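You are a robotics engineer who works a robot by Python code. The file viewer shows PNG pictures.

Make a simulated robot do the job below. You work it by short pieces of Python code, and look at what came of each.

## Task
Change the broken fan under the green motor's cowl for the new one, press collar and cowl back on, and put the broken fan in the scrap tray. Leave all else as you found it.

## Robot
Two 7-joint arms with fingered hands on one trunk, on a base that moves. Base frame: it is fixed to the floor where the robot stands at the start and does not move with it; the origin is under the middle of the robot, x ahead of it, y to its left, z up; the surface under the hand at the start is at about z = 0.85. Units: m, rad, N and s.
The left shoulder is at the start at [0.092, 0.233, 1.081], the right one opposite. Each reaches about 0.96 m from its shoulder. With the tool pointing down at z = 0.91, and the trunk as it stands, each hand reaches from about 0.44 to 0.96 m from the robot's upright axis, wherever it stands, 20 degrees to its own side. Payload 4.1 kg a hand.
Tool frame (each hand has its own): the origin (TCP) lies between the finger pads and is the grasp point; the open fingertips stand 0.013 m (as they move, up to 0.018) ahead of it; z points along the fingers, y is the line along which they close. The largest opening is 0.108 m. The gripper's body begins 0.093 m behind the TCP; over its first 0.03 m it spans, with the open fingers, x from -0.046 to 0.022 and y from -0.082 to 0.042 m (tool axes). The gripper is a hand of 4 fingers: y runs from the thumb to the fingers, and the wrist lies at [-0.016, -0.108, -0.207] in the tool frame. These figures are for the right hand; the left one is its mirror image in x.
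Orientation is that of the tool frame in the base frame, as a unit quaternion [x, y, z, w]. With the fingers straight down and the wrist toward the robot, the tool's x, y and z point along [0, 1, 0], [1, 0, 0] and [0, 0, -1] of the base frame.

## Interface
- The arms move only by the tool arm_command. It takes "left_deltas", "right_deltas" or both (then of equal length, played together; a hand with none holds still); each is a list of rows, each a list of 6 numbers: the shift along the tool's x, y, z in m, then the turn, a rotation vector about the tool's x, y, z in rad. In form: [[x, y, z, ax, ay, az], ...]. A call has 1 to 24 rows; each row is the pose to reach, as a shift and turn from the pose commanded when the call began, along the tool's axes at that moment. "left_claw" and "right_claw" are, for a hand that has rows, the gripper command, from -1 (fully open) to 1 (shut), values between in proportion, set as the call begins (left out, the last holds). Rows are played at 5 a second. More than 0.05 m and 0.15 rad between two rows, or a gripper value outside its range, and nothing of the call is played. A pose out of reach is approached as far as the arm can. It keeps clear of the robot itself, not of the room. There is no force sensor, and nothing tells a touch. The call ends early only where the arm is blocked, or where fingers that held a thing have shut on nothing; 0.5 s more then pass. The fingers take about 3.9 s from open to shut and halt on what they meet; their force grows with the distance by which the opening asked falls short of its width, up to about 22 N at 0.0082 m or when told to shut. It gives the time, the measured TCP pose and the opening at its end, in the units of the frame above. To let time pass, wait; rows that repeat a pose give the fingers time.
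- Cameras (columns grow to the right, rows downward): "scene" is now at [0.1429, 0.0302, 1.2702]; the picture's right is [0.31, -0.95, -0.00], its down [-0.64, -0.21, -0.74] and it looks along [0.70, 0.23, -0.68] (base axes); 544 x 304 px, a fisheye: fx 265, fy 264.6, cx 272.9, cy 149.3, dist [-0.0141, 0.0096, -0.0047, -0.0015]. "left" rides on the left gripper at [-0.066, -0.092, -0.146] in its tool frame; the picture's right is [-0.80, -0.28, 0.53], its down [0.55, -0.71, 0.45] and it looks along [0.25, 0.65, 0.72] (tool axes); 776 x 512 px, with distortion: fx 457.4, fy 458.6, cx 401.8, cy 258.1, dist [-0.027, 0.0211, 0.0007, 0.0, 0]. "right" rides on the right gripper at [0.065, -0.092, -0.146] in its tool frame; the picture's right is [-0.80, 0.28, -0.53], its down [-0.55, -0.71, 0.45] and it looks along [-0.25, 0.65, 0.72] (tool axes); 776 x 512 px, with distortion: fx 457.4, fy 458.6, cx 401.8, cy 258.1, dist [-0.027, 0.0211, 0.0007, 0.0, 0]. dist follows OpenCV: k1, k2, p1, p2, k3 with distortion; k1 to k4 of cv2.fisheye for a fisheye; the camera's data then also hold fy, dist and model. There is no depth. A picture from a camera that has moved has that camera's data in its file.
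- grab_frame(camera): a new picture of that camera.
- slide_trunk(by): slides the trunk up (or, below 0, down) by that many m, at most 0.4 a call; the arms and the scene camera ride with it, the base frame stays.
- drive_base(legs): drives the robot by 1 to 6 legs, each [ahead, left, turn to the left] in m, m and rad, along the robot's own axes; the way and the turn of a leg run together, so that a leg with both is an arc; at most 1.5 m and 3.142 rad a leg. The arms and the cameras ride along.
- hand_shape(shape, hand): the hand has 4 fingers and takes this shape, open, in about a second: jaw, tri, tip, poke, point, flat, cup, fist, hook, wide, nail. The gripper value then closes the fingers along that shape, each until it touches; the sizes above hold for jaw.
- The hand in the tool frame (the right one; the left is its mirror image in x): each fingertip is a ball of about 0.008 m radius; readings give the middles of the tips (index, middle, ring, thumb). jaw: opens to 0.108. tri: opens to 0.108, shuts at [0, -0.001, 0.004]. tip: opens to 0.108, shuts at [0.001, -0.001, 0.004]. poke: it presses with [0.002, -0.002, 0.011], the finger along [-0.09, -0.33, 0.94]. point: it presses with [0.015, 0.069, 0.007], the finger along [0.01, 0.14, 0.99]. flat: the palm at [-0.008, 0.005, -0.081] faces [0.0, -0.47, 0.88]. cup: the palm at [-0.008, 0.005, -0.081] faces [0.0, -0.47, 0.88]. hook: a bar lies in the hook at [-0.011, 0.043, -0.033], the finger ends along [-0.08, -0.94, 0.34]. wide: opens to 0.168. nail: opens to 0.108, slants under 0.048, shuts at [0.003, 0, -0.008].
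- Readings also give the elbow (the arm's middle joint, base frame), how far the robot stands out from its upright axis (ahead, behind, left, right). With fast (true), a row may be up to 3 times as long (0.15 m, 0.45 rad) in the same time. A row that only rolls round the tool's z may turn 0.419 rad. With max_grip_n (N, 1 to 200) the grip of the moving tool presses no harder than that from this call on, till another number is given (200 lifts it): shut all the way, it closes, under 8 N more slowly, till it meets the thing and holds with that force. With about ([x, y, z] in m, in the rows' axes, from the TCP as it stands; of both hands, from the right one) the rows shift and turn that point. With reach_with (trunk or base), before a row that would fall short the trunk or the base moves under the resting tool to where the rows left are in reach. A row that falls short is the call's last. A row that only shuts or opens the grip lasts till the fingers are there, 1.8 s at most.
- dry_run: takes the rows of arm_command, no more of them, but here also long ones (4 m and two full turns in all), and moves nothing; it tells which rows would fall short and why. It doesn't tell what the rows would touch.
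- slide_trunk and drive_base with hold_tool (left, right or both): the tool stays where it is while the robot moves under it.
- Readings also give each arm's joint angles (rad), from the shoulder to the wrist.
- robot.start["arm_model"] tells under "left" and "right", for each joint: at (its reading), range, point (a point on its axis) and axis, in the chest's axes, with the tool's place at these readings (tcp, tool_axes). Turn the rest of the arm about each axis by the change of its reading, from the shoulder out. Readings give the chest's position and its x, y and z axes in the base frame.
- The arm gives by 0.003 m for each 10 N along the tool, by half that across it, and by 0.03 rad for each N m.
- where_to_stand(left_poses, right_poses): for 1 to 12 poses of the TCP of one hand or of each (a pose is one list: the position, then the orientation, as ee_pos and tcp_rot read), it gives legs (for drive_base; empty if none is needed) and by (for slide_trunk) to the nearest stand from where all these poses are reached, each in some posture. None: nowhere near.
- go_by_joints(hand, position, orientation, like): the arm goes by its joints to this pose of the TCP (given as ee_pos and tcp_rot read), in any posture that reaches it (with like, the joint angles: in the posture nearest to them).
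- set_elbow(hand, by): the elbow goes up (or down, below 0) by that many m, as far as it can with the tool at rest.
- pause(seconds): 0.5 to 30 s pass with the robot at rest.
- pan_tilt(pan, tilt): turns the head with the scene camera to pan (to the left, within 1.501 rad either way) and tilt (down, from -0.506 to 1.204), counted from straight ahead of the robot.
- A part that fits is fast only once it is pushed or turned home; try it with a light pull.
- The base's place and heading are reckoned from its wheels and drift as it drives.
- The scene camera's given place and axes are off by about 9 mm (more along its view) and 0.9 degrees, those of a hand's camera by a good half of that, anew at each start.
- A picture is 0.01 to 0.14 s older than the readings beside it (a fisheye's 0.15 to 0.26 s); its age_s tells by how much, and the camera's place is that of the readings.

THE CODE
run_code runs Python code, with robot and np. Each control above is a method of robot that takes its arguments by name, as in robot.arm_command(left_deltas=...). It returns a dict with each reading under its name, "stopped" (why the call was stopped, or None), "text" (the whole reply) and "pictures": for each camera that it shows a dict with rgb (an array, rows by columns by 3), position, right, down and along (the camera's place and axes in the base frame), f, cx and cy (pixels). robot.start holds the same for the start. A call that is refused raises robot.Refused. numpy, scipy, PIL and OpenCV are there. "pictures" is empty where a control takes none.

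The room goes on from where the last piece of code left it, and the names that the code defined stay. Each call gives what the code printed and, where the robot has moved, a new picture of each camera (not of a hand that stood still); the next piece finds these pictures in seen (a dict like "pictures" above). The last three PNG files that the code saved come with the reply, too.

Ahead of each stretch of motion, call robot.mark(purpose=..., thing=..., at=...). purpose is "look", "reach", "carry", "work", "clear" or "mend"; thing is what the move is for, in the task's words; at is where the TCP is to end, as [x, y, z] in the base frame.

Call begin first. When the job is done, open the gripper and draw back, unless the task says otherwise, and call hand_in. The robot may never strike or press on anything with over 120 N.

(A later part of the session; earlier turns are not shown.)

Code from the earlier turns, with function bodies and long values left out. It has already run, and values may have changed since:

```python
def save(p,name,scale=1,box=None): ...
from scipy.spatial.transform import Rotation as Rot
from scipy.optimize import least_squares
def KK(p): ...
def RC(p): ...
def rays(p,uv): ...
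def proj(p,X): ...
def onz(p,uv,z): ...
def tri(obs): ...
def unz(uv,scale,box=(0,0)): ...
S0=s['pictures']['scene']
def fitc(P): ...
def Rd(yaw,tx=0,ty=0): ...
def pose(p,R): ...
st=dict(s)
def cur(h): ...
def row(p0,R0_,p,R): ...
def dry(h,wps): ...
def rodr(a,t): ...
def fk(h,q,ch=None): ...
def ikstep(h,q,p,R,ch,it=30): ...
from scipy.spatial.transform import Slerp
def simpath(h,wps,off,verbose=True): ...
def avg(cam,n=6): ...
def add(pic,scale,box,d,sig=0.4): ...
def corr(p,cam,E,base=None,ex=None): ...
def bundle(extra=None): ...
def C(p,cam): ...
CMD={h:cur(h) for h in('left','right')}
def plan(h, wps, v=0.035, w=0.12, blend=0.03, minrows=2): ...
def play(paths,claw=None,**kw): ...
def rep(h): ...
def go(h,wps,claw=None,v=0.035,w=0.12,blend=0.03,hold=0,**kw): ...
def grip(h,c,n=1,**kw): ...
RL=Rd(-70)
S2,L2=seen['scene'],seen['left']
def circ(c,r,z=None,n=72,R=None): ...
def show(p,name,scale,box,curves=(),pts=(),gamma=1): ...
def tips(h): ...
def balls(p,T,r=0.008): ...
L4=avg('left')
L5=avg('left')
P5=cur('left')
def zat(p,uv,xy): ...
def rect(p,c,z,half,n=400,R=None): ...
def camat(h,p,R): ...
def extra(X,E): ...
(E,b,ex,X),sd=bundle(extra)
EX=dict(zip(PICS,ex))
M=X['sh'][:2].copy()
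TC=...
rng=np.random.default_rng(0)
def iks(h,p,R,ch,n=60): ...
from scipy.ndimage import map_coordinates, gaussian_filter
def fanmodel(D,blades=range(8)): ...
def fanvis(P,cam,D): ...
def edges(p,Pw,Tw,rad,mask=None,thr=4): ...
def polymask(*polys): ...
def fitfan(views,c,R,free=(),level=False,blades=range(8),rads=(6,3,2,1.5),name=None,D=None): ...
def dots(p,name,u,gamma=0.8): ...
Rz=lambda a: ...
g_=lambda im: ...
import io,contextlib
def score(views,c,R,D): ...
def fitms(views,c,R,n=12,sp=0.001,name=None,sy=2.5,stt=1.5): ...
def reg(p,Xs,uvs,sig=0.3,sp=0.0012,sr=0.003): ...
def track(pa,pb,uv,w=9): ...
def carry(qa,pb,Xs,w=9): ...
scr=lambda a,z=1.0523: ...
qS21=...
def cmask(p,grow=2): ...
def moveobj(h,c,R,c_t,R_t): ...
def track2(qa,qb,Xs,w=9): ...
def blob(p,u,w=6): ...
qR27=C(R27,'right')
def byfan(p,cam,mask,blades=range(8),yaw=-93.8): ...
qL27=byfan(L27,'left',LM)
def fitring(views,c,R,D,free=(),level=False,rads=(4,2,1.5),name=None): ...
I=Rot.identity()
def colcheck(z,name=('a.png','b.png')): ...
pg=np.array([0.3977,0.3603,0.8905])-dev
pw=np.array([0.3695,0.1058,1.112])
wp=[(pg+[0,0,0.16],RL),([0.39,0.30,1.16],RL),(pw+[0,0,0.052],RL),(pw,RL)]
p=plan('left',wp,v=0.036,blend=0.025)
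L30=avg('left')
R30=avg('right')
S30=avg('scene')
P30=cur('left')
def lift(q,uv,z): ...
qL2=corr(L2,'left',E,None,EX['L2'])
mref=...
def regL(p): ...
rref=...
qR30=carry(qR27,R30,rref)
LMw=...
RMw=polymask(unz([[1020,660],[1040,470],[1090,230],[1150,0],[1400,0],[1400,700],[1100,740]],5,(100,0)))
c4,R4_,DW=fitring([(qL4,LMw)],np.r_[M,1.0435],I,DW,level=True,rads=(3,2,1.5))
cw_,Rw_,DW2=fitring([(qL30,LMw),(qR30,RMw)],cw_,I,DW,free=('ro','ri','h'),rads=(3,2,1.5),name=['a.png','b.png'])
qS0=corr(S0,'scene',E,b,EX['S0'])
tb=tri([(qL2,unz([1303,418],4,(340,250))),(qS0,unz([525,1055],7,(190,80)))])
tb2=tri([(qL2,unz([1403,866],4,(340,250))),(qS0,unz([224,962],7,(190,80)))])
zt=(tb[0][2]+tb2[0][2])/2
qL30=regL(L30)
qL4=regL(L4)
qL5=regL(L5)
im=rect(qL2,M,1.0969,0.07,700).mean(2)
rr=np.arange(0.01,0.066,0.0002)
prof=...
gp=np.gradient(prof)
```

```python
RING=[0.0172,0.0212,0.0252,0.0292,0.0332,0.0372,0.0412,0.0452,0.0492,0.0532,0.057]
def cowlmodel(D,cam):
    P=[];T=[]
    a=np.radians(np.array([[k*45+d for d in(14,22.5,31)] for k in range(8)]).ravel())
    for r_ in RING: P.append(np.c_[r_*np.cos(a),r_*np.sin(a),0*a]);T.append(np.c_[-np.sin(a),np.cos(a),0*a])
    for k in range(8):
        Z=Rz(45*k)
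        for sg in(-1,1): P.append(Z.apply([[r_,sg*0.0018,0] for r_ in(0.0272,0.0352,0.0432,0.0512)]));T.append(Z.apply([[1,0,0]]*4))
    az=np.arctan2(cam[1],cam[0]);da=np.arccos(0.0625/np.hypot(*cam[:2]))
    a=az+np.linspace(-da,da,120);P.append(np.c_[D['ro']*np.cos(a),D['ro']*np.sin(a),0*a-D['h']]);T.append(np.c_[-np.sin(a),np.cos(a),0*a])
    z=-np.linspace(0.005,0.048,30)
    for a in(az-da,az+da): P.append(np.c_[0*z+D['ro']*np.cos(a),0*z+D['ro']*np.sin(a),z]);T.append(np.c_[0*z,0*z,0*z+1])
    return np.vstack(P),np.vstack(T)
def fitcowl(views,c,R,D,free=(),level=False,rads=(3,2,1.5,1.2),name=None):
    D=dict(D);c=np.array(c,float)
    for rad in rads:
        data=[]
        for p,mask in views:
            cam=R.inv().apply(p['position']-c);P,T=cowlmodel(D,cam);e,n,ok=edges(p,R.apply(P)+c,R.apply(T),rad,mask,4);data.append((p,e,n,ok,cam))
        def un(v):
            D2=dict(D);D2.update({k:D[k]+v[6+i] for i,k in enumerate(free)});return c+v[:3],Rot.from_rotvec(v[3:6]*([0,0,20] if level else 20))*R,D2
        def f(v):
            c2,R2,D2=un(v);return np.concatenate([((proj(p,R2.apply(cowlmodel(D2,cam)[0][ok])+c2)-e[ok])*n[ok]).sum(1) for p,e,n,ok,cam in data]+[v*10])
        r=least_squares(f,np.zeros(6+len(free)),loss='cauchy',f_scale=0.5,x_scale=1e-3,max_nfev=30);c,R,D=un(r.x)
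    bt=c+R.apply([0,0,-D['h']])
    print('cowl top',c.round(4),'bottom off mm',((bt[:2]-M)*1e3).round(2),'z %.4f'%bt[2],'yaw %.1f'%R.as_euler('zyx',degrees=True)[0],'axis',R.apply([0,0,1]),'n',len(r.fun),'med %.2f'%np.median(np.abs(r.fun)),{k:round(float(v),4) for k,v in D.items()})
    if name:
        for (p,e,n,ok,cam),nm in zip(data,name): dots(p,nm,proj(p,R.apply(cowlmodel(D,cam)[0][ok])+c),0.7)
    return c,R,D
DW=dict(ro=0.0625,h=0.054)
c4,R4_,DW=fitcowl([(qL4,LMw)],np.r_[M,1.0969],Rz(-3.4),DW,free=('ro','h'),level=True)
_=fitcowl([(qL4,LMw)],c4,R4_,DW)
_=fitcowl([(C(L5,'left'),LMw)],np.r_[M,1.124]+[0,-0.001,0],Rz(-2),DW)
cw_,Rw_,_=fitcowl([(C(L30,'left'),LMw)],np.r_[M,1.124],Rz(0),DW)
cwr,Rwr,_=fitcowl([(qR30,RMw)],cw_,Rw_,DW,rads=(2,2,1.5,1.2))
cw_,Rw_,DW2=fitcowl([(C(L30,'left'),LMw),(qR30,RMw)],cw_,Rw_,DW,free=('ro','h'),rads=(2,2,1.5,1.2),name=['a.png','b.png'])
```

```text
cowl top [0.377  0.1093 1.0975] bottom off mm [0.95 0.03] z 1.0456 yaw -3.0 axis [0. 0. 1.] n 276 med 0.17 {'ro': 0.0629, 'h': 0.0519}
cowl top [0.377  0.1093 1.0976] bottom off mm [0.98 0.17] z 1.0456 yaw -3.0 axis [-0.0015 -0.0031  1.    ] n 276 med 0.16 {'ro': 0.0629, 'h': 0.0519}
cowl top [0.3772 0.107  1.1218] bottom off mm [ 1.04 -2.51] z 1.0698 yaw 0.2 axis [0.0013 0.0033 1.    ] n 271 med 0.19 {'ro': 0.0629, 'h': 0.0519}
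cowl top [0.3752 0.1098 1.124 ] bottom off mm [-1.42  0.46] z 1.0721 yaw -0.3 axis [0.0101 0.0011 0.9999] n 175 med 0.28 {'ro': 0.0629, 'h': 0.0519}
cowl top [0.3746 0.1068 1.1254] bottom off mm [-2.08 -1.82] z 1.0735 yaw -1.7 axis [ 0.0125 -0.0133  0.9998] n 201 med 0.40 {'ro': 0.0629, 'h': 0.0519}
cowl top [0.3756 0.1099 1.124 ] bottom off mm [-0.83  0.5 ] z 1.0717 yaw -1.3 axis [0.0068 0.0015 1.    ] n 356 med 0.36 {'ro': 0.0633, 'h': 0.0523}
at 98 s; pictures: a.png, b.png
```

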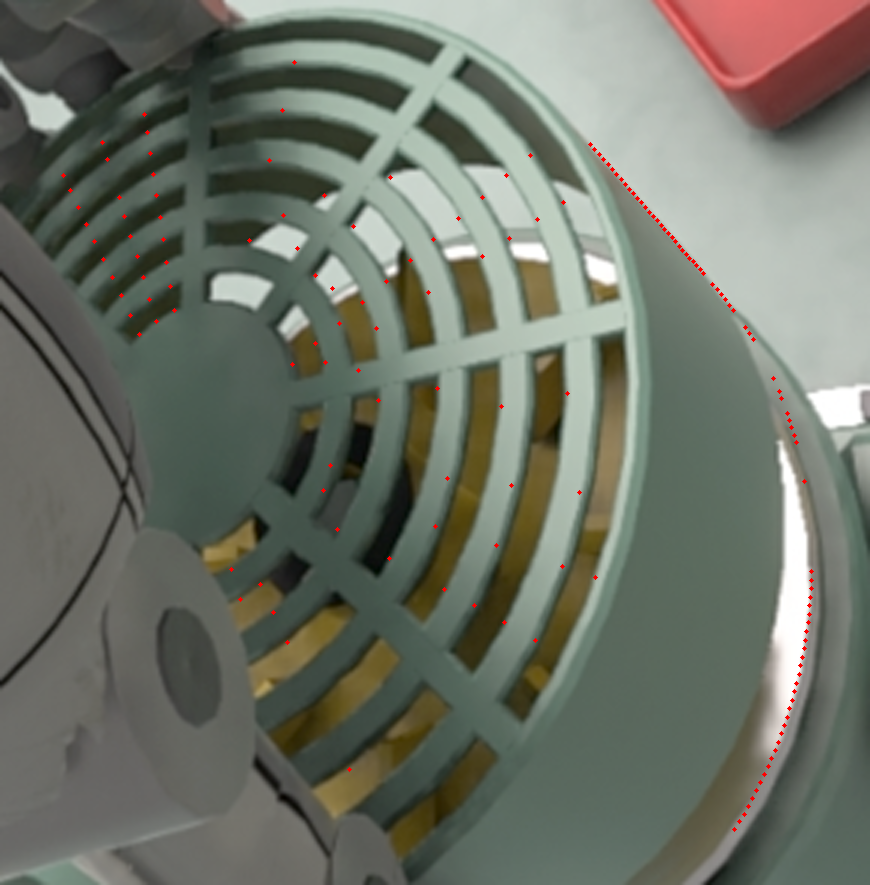

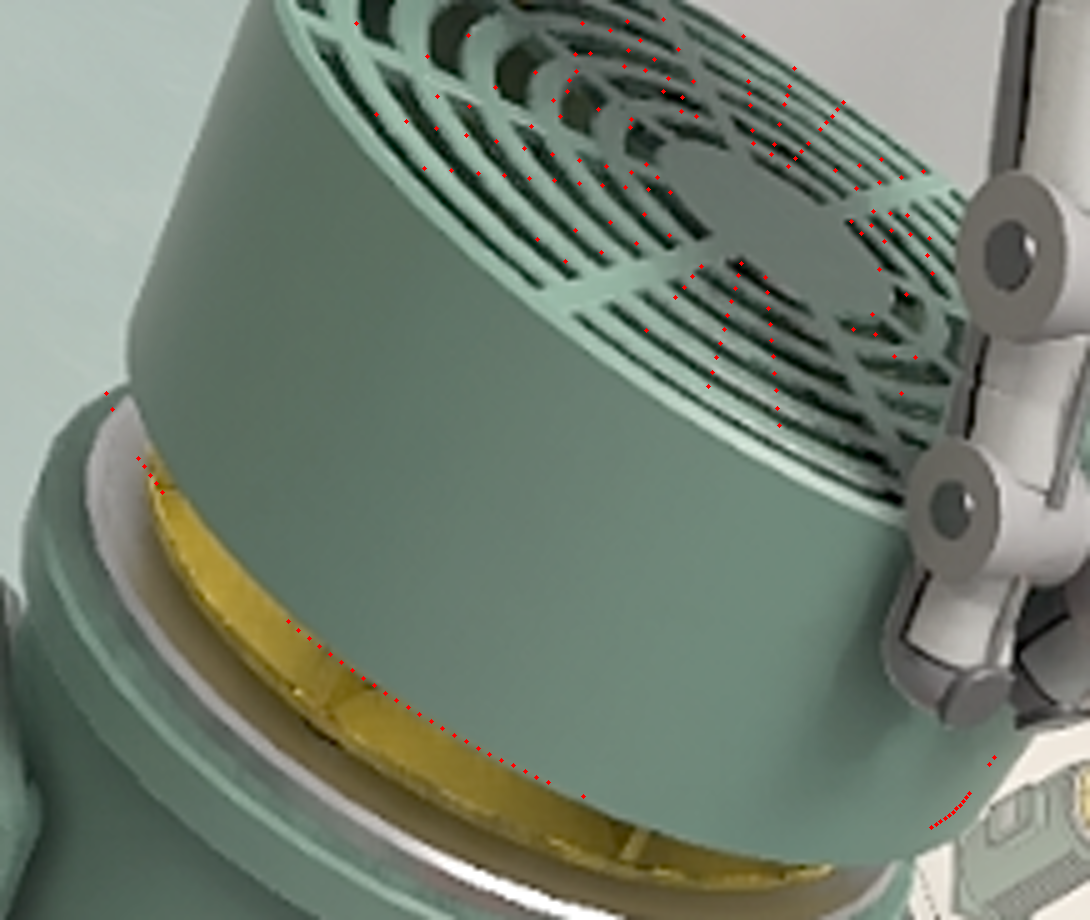

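```python
def scow(views,c,R,D):
    n_=0
    for p,mask in views:
        P,T=cowlmodel(D,R.inv().apply(p['position']-c));Pw=R.apply(P)+c;e,n,ok=edges(p,Pw,R.apply(T),1.5,mask);n_+=(ok&(np.abs(((proj(p,Pw)-e)*n).sum(1))<0.6)).sum()
    return n_
def cowlms(views,c,R,n=8,name=None,sp=0.001):
    best=None
    for k in range(n):
        with contextlib.redirect_stdout(io.StringIO()):
            o=fitcowl(views,c+(rng.normal(0,sp,3) if k else 0),Rz(rng.normal(0,1) if k else 0)*R,DW,rads=(3,2,1.5))
        sc=scow(views,*o)
        if best is None or sc>best[0]: best=(sc,o)
    print('score',best[0]);return fitcowl(views,best[1][0],best[1][1],DW,rads=(1.5,1.2),name=name)
g0=np.r_[M,1.122]+[0.002,-0.001,0]
keep=[1,2,4,5,6,7,8];q=C(L30,'left');qL30=reg(q,[mref[i] for i in keep],track2(qL27,q,[mref[i] for i in keep],7),0.4,sp=0.0008,sr=0.002)
cl_,Rl_,_=cowlms([(qL30,LMw)],g0,Rz(1.5),name=['a.png'])
cr_,Rr_,_=cowlms([(qR30,RMw)],cl_,Rl_,name=['b.png'])
qS30=carry(qS21,S30,[X['h1'],X['h2'],np.r_[0.285,0.115,1.0],np.r_[0.305,0.045,0.9]],6)
cs_,Rs_,_=cowlms([(qS30,None)],cr_,Rr_,n=3,name=['c.png'])
```

```text
reg [-0.0003  0.0008  0.0003 -0.     -0.0018  0.0006] res [ 0.   0.   0.2  0.1 -0.1  0.5  0.  -1.1  0.2  0.   0.  -0.  -0.8  0.1]
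score 228
cowl top [0.378  0.1059 1.1229] bottom off mm [ 1.5  -3.84] z 1.0710 yaw 0.8 axis [0.0091 0.0082 0.9999] n 283 med 0.20 {'ro': 0.0629, 'h': 0.0519}
score 311
cowl top [0.3796 0.1093 1.1216] bottom off mm [ 2.77 -0.43] z 1.0697 yaw 0.3 axis [0.0154 0.0082 0.9998] n 357 med 0.16 {'ro': 0.0629, 'h': 0.0519}
reg [-0.0006 -0.0009 -0.0008  0.0014  0.001  -0.0006] res [-0.1 -0.1 -0.1 -0.   0.1  0.2  0.  -0.1]
score 284
cowl top [0.3829 0.1071 1.1201] bottom off mm [ 6.3  -2.26] z 1.0681 yaw 0.3 axis [0.0103 0.0006 0.9999] n 394 med 0.22 {'ro': 0.0629, 'h': 0.0519}
at 98 s; pictures: a.png, b.png, c.png
```

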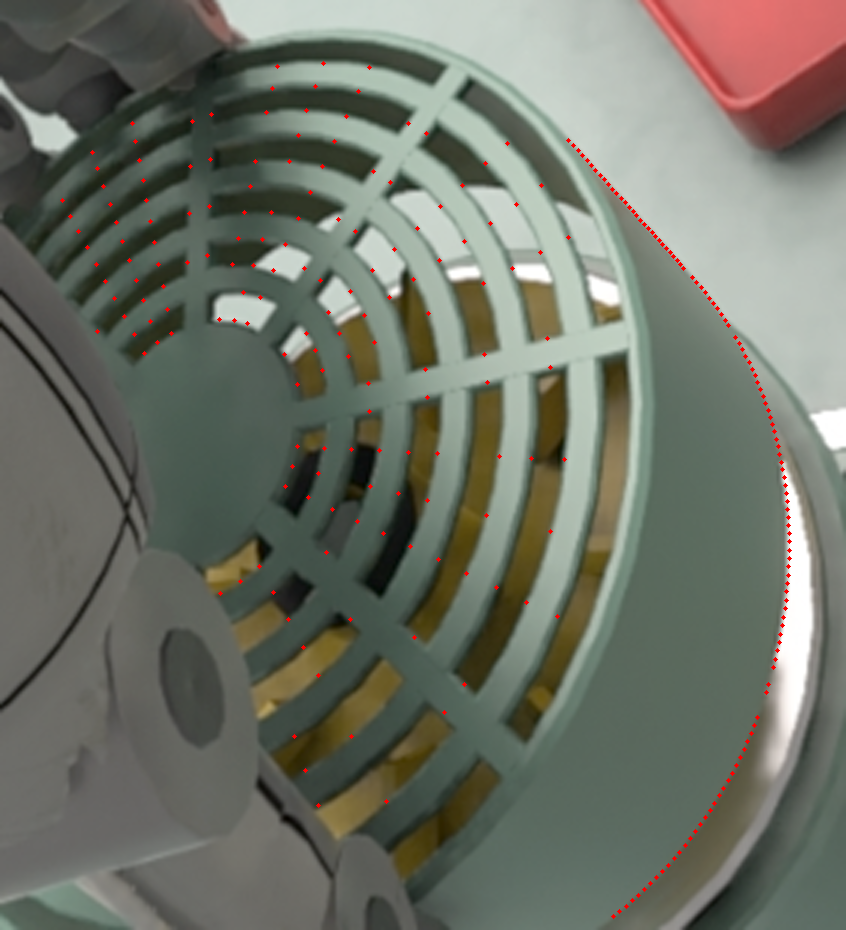

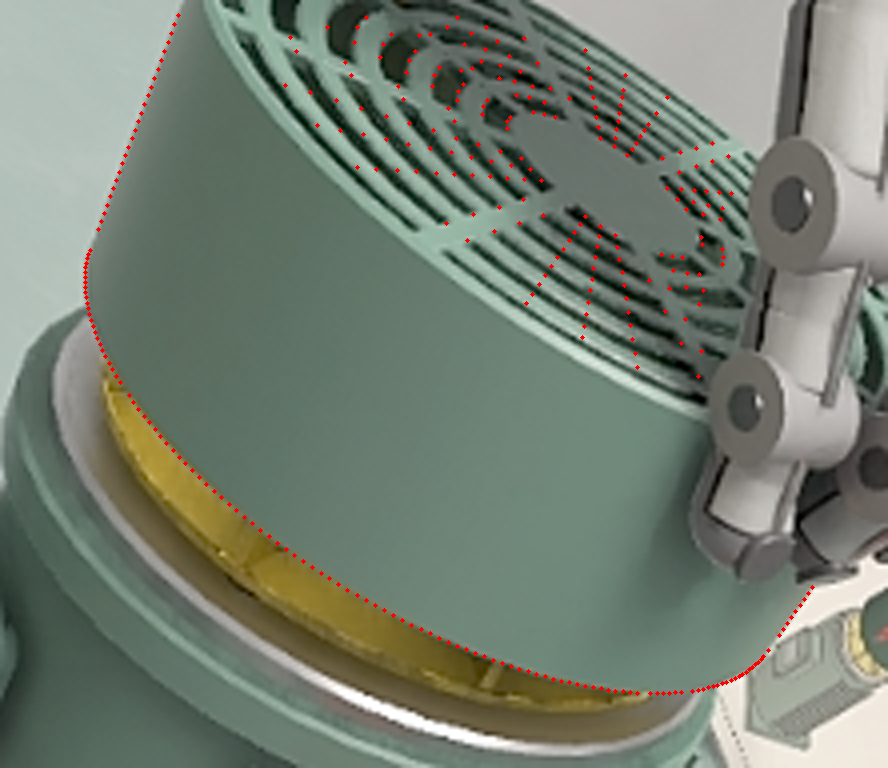

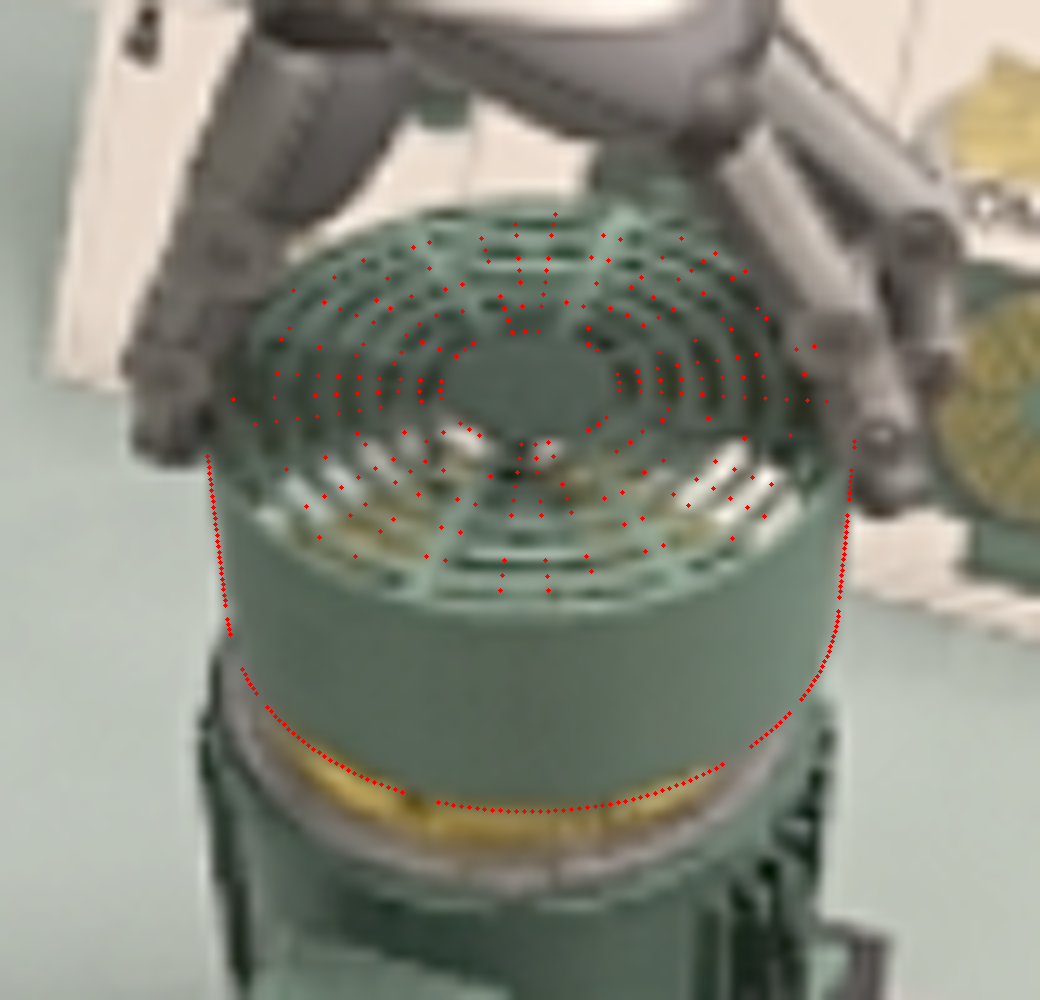

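```python
bt=lambda c,R:c+R.apply([0,0,-DW['h']])
t_=tri([(q,proj(q,bt(c,R))[0]) for q,c,R in ((qL30,cl_,Rl_),(qR30,cr_,Rr_),(qS30,cs_,Rs_))]);print((t_[0][:2]-M)*1e3,t_)
cj,Rj,_=fitcowl([(qL30,LMw),(qR30,RMw),(qS30,None)],t_[0]+Rl_.apply([0,0,DW['h']]),Rl_,DW,rads=(2,1.5,1.2),free=('ro',))
Rnow=Rot.from_rotvec([-0.007,0.011,0])*Rz(0.5)
pw2,RW2=moveobj('left',t_[0],Rnow,np.r_[M,1.0555],Rz(-3.3));print(pw2-CMD['left'][0],(RW2*RL.inv()).as_rotvec())
z0=CMD['left'][0]
sl=Slerp([0,1],Rot.concatenate([RL,RW2]))
r=play({'left':[(z0+(pw2-z0)*[u,u,w_],sl(u)) for u,w_ in ((0.3,0.1),(0.7,0.35),(1,0.65),(1,0.9),(1,1))]})
L31=avg('left');R31=avg('right');S31=avg('scene');P31=cur('left')
rref=[X['h2'],X['h3'],tb[0],np.r_[M+0.066*np.array([np.cos(-2.1),np.sin(-2.1)]),1.03],np.r_[M+0.066*np.array([np.cos(-1.5),np.sin(-1.5)]),1.028]]
def cowlcheck(Lx,Rx,Sx,z,names=('a.png','b.png')):
    q=C(Lx,'left');ql=reg(q,[mref[i] for i in keep],track2(qL27,q,[mref[i] for i in keep],7),0.4,sp=0.0008,sr=0.002)
    qr=carry(qR27,Rx,rref);qs=carry(qS21,Sx,[X['h1'],X['h2'],np.r_[0.285,0.115,1.0],np.r_[0.305,0.045,0.9]],6)
    u=proj(qr,[0.39,0.045,z+0.04])-proj(qR30,[0.39,0.045,1.111]);m=np.roll(RMw,np.round(u[0][::-1]).astype(int),(0,1))
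    g0=np.r_[M,z+DW['h']]
    a=cowlms([(ql,LMw)],g0,Rz(-3.3),n=4,name=[names[0]]);b_=cowlms([(qr,m)],g0,Rz(-3.3),n=4,name=[names[1]]);c_=cowlms([(qs,None)],g0,Rz(-3.3),n=2)
    t_=tri([(q,proj(q,bt(*o[:2]))[0]) for q,o in ((ql,a),(qr,b_),(qs,c_))]);print('bottom off',(t_[0][:2]-M)*1e3,t_)
    return t_[0],ql,qr,qs
o31=cowlcheck(L31,R31,S31,1.0555)
```

```text
[ 1.3008 -3.7132] (array([0.3774, 0.1056, 1.0721]), [np.float64(0.0004130123118643378), np.float64(0.00046919178545526657), np.float64(0.0008532927727749378)])
cowl top [0.3779 0.1062 1.1231] bottom off mm [ 0.62 -3.8 ] z 1.0712 yaw 0.6 axis [0.0226 0.0126 0.9997] n 1001 med 0.42 {'ro': 0.0622, 'h': 0.0519}
[-0.0018  0.0041 -0.0167] [ 0.0066 -0.0112 -0.0663]
left t 99.1 pos [0.367  0.1083 1.0993] dev mm [-0.7 -1.6  4. ] rot [ 0.0016 -0.0016  0.0042] gap 0.117 
  tips [[-0.0093, 0.0677, 0.0001], [0.0089, 0.0693, 0.001], [0.0275, 0.0659, -0.0012], [0.008, -0.0666, -0.001]] 
  q [0.895, 1.162, -0.515, 2.36, 1.66, -1.285, 0.028] chest [-0.1265, -0.0581, 1.2311]
reg [-0.001  -0.      0.0001  0.0008  0.0017  0.0002] res [-0.  -0.2 -0.  -0.3  0.8  0.6 -0.2  0.8 -0.1 -0.3 -0.  -0.1 -0.2 -0.1]
reg [ 0.0005  0.0003 -0.0003 -0.0007  0.0004  0.0001] res [ 0.  -0.  -0.1  0.1 -0.1  0.1  0.2 -0.2 -0.1  0.1]
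reg [-0.0002 -0.001  -0.0012  0.0012  0.001  -0.0001] res [-0.1 -0.1 -0.   0.   0.2  0.2 -0.1 -0.1]
score 188
cowl top [0.3769 0.1095 1.1075] bottom off mm [0.7  0.25] z 1.0556 yaw -2.8 axis [ 0.0017 -0.0017  1.    ] n 262 med 0.29 {'ro': 0.0629, 'h': 0.0519}
score 264
cowl top [0.3767 0.1083 1.1079] bottom off mm [ 0.53 -1.47] z 1.0560 yaw -4.1 axis [0.0011 0.0096 1.    ] n 336 med 0.30 {'ro': 0.0629, 'h': 0.0519}
score 236
cowl top [0.3829 0.1117 1.1015] bottom off mm [6.67 2.91] z 1.0495 yaw -3.6 axis [ 0.0034 -0.0096  0.9999] n 374 med 0.19 {'ro': 0.0629, 'h': 0.0519}
bottom off [1.2071 0.3489] (array([0.3773, 0.1096, 1.0551]), [np.float64(0.0003698411968667578), np.float64(0.0003614806564120964), np.float64(0.0005705778512986277)])
at 99 s; pictures: scene, left, a.png, b.png
```

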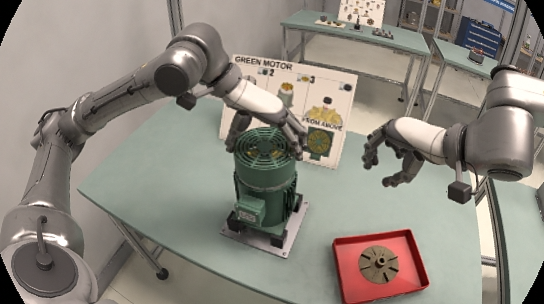

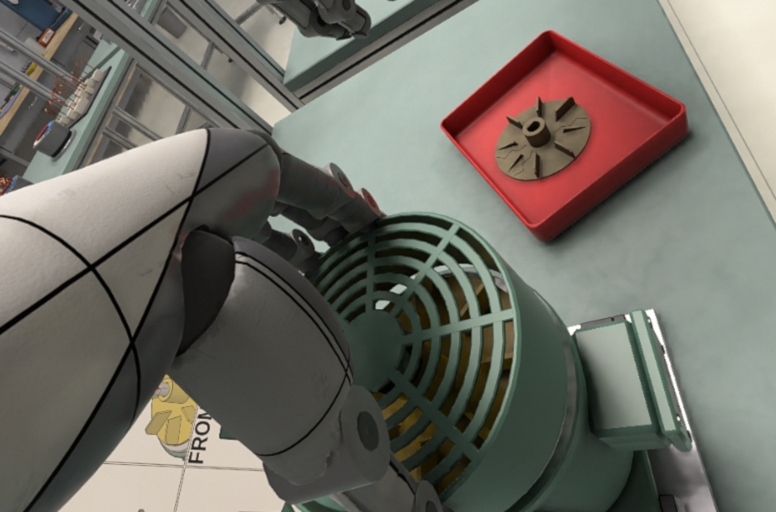

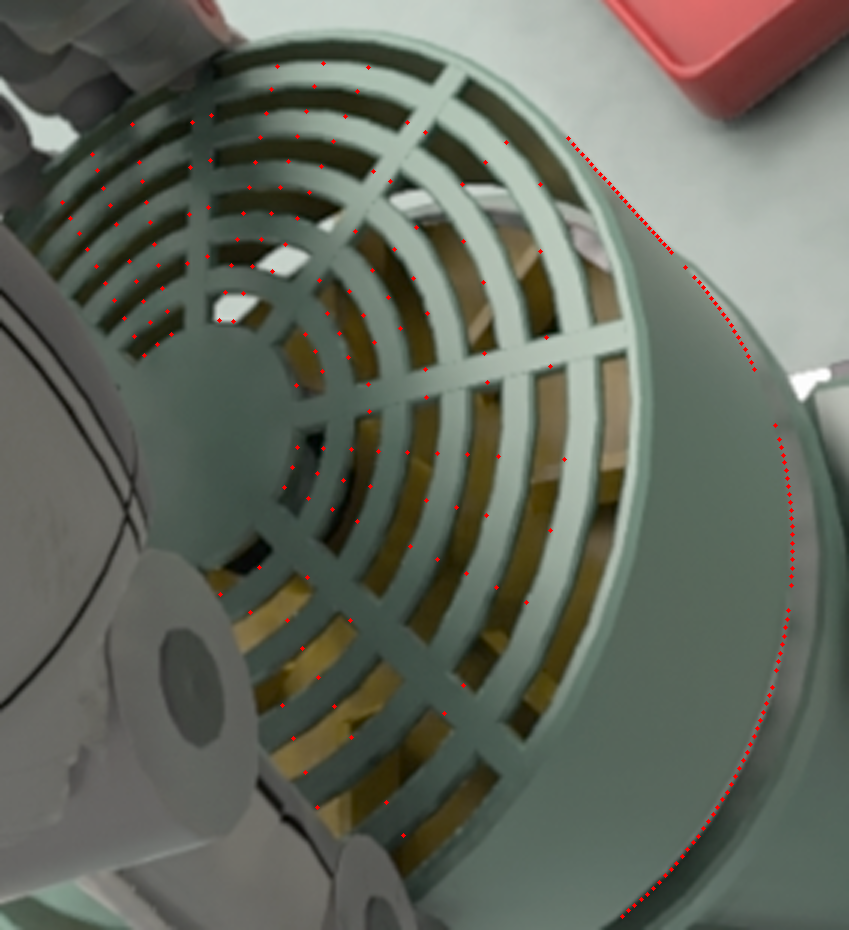

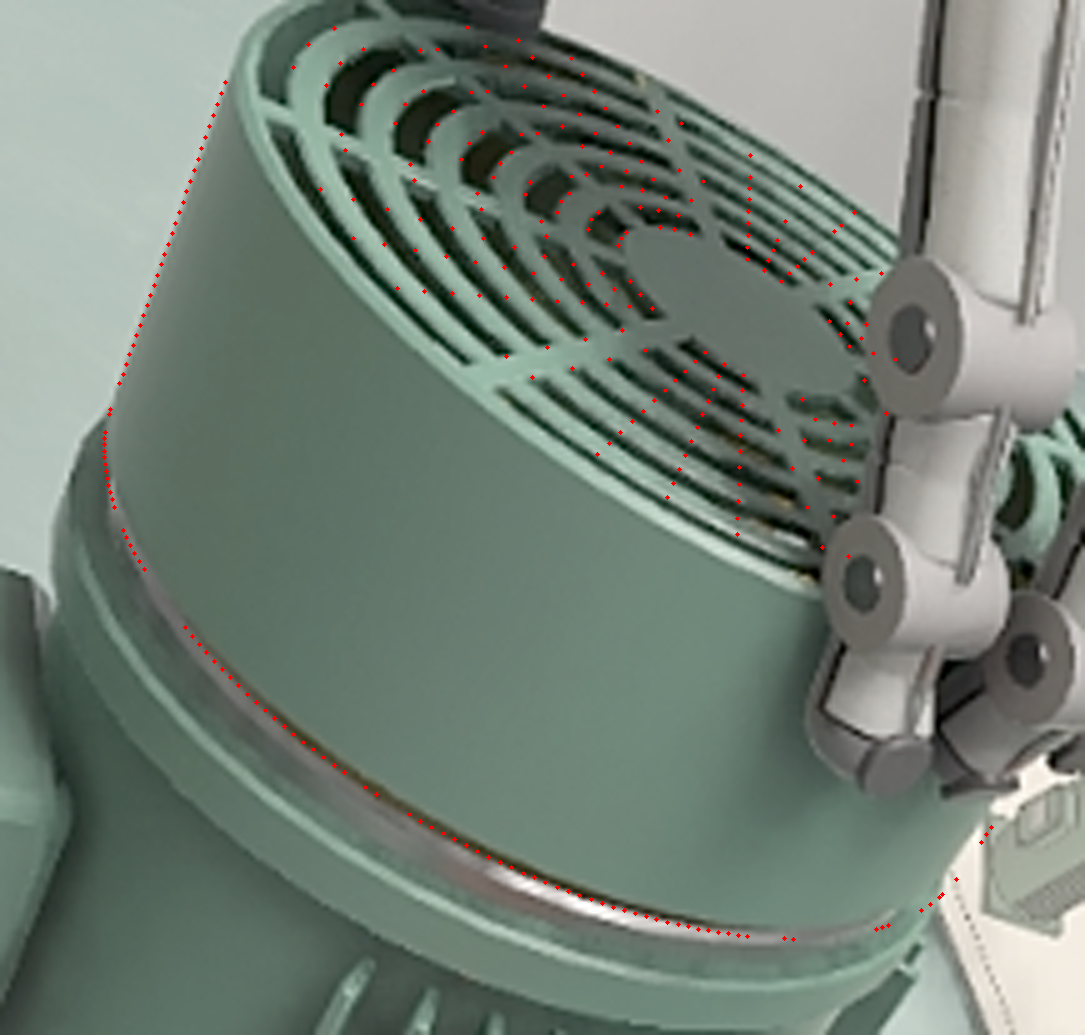

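```python
pw3=pw2+[-0.0008,-0.0002,0]
robot.mark(purpose='work',thing="green motor's cowl",at=(pw3-[0,0,0.0105]).tolist())
r=play({'left':[(pw3-[0,0,z],RW2) for z in (0.001,0.003,0.005,0.007,0.009,0.011,0.013,0.015,0.016)]})
L32=avg('left');R32=avg('right');S32=avg('scene');P32=cur('left')
o32=cowlcheck(L32,R32,S32,1.0455)
save(g_(np.hstack([L4['rgb'][190:512,400:700],L32['rgb'][190:512,400:700]])),'a.png',3)
save(g_(R32['rgb'][0:230,100:380]),'b.png',5)
```

```text
left t 101.4 pos [0.3666 0.1065 1.0895] dev mm [-0.3 -3.2 10.2] rot [ 0.0028 -0.0095  0.0041] gap 0.1177 
  tips [[-0.0075, 0.0672, 0.0011], [0.0089, 0.068, 0.0007], [0.0285, 0.0653, -0.0015], [0.008, -0.0666, -0.001]] 
  q [0.878, 1.155, -0.529, 2.367, 1.625, -1.272, 0.026] chest [-0.1271, -0.058, 1.2321]
reg [ 0.0007 -0.0001 -0.0004 -0.0012  0.      0.001 ] res [ -0.2   0.2   0.1   0.4  -9.  -10.2  10.   -2.1  -0.2   0.3   0.2   0.1   0.2   0.6]
reg [-0.0001  0.0006 -0.0002 -0.0008 -0.0001  0.0004] res [ 0.1 -0.  -0.1  0.1 -0.1  0.1  0.2 -0.2 -0.   0.1]
reg [-0.0006 -0.0011 -0.0011  0.0022  0.0016 -0.0007] res [-0.1 -0.1 -0.1  0.   0.2  0.3  0.  -0.1]
score 235
cowl top [0.3768 0.109  1.0974] bottom off mm [ 0.89 -0.21] z 1.0454 yaw -2.8 axis [-0.0021 -0.0008  1.    ] n 272 med 0.17 {'ro': 0.0629, 'h': 0.0519}
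score 313
cowl top [0.3769 0.1094 1.0983] bottom off mm [ 0.9  -0.12] z 1.0464 yaw -3.9 axis [-0.0005  0.0047  1.    ] n 370 med 0.18 {'ro': 0.0629, 'h': 0.0519}
score 199
cowl top [0.3628 0.1054 1.112 ] bottom off mm [-11.52  -5.15] z 1.0601 yaw -5.7 axis [-0.0333  0.0233  0.9992] n 360 med 0.32 {'ro': 0.0629, 'h': 0.0519}
bottom off [ 0.8027 -0.1911] (array([0.3769, 0.1091, 1.0462]), [np.float64(0.0003714885697249521), np.float64(0.0001938315483791058), np.float64(0.0002989228789289838)])
at 101 s; pictures: scene, left, a.png, b.png
```

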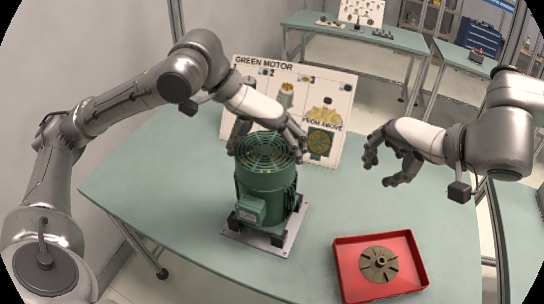

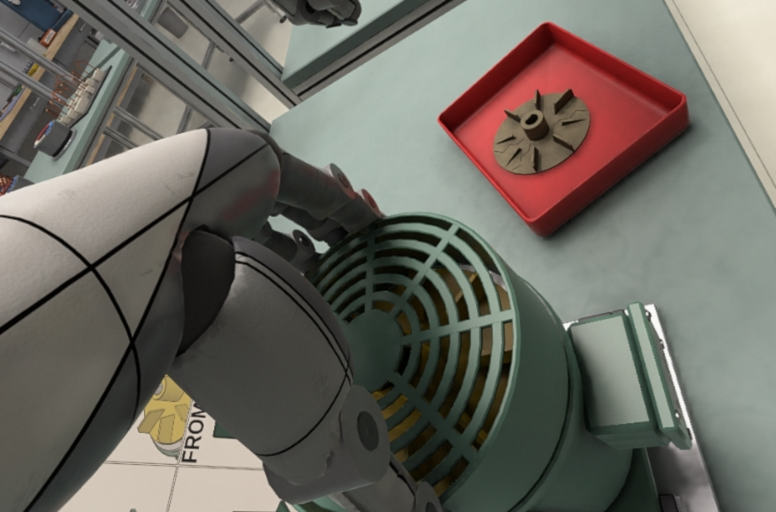

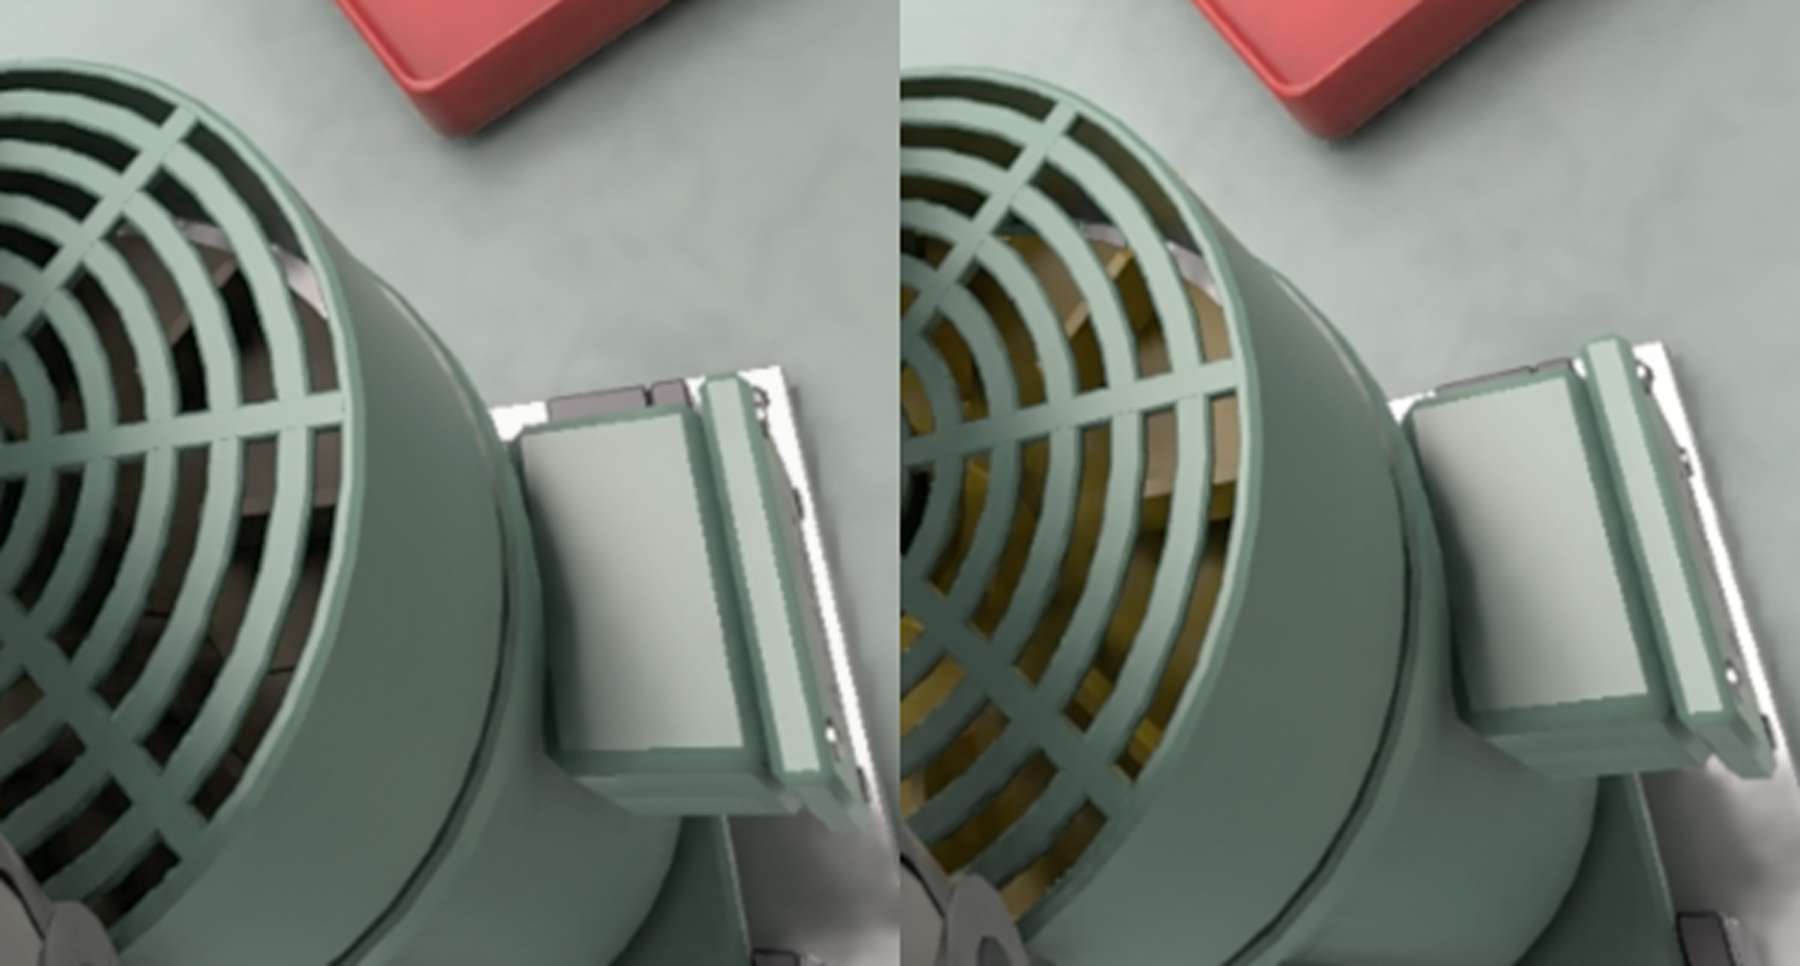

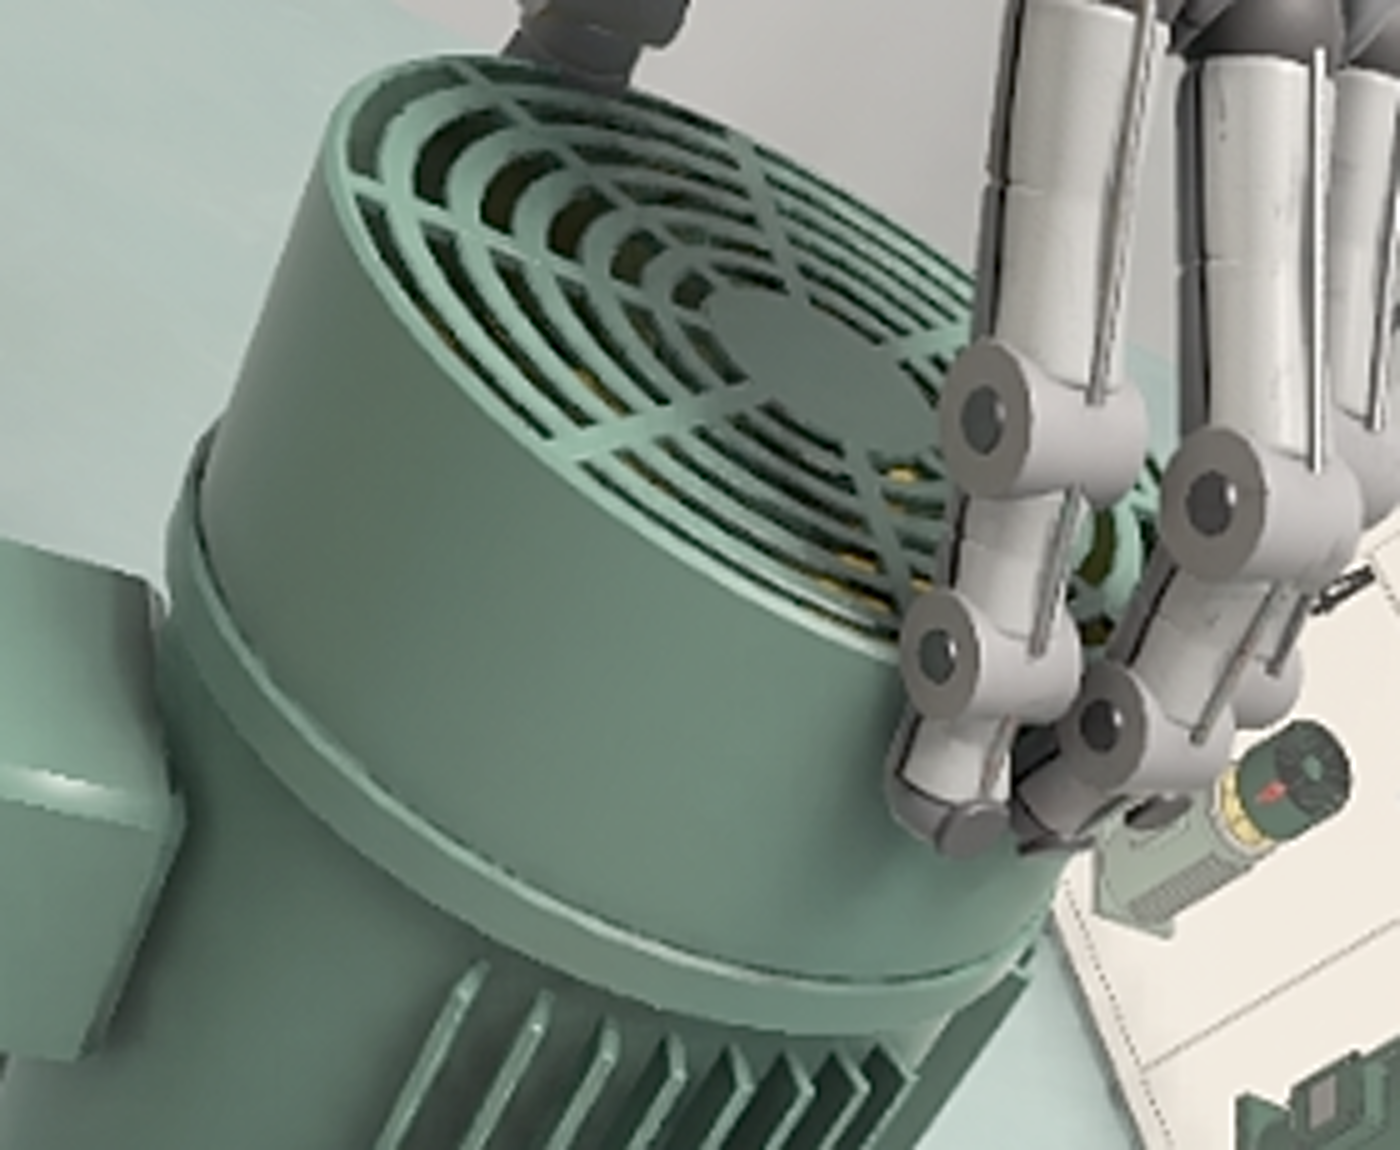

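```python
r=play({'left':[(pw3-[0,0,z],RW2) for z in (0.0175,0.018,0.015,0.0115)]})
r=play({'left':[(pw3-[0,0,z],RW2) for z in (0.0115,0.011,0.010,0.009,0.008,0.007,0.006)]},{'left':1},max_grip_n=3)
L33=avg('left');R33=avg('right');S33=avg('scene');P33=cur('left')
o33=cowlcheck(L33,R33,S33,1.0455)
save(g_(np.hstack([R32['rgb'][0:230,120:380],R33['rgb'][0:230,120:380]])),'b.png',3.5)
save(g_(np.hstack([L32['rgb'][150:512,280:600],L33['rgb'][150:512,280:600]])),'a.png',2.5)
```

```text
left t 102.7 pos [0.3664 0.1081 1.09  ] dev mm [-0.5 -1.6  6.2] rot [ 0.0022 -0.0055  0.0022] gap 0.1178 
  tips [[-0.0095, 0.067, 0.0005], [0.0106, 0.0689, 0.0008], [0.0286, 0.066, -0.0008], [0.008, -0.0666, -0.001]] 
  q [0.88, 1.157, -0.529, 2.367, 1.634, -1.276, 0.026] chest [-0.127, -0.0567, 1.2314]
left t 104.6 pos [0.3668 0.1064 1.0922] dev mm [-0.1 -3.3  2.9] rot [-0.0023 -0.0021  0.0022] gap 0.1188 
  tips [[-0.0076, 0.0679, 0.001], [0.0099, 0.0681, 0.0011], [0.0286, 0.066, -0.0008], [0.0076, -0.0674, -0.0022]] 
  q [0.881, 1.157, -0.525, 2.365, 1.641, -1.274, 0.028] chest [-0.1265, -0.0579, 1.2315]
reg [ 0.001  -0.0003  0.0002 -0.0003  0.0005  0.0012] res [-0.3 -0.3  0.  -0.2  0.8  1.4  0.2  2.  -0.1 -0.5 -0.3 -0.2 -0.2 -0.2]
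reg [ 0.0004  0.0003 -0.0001 -0.0008  0.0003 -0.0005] res [ 0.   0.  -0.   0.  -0.   0.   0.1 -0.1 -0.1  0.1]
reg [ 0.     -0.0007 -0.0013  0.0012  0.001  -0.0013] res [-0.  -0.1 -0.   0.   0.2  0.1 -0.2 -0.1]
score 221
cowl top [0.3769 0.1093 1.0981] bottom off mm [0.9  0.27] z 1.0462 yaw -2.8 axis [-0.0008 -0.0054  1.    ] n 268 med 0.17 {'ro': 0.0629, 'h': 0.0519}
score 314
cowl top [0.3771 0.1098 1.098 ] bottom off mm [1.04 0.21] z 1.0461 yaw -3.8 axis [-0.0005  0.0046  1.    ] n 378 med 0.20 {'ro': 0.0629, 'h': 0.0519}
score 226
cowl top [0.3668 0.1026 1.1102] bottom off mm [-7.53 -5.49] z 1.0583 yaw -6.9 axis [-0.0342 -0.023   0.9992] n 385 med 0.34 {'ro': 0.0629, 'h': 0.0519}
bottom off [ 1.4281 -0.6215] (array([0.3775, 0.1087, 1.0466]), [np.float64(0.001084588316831699), np.float64(0.0007495066734319302), np.float64(0.0017147199287635528)])
at 105 s; pictures: scene, b.png, a.png
```

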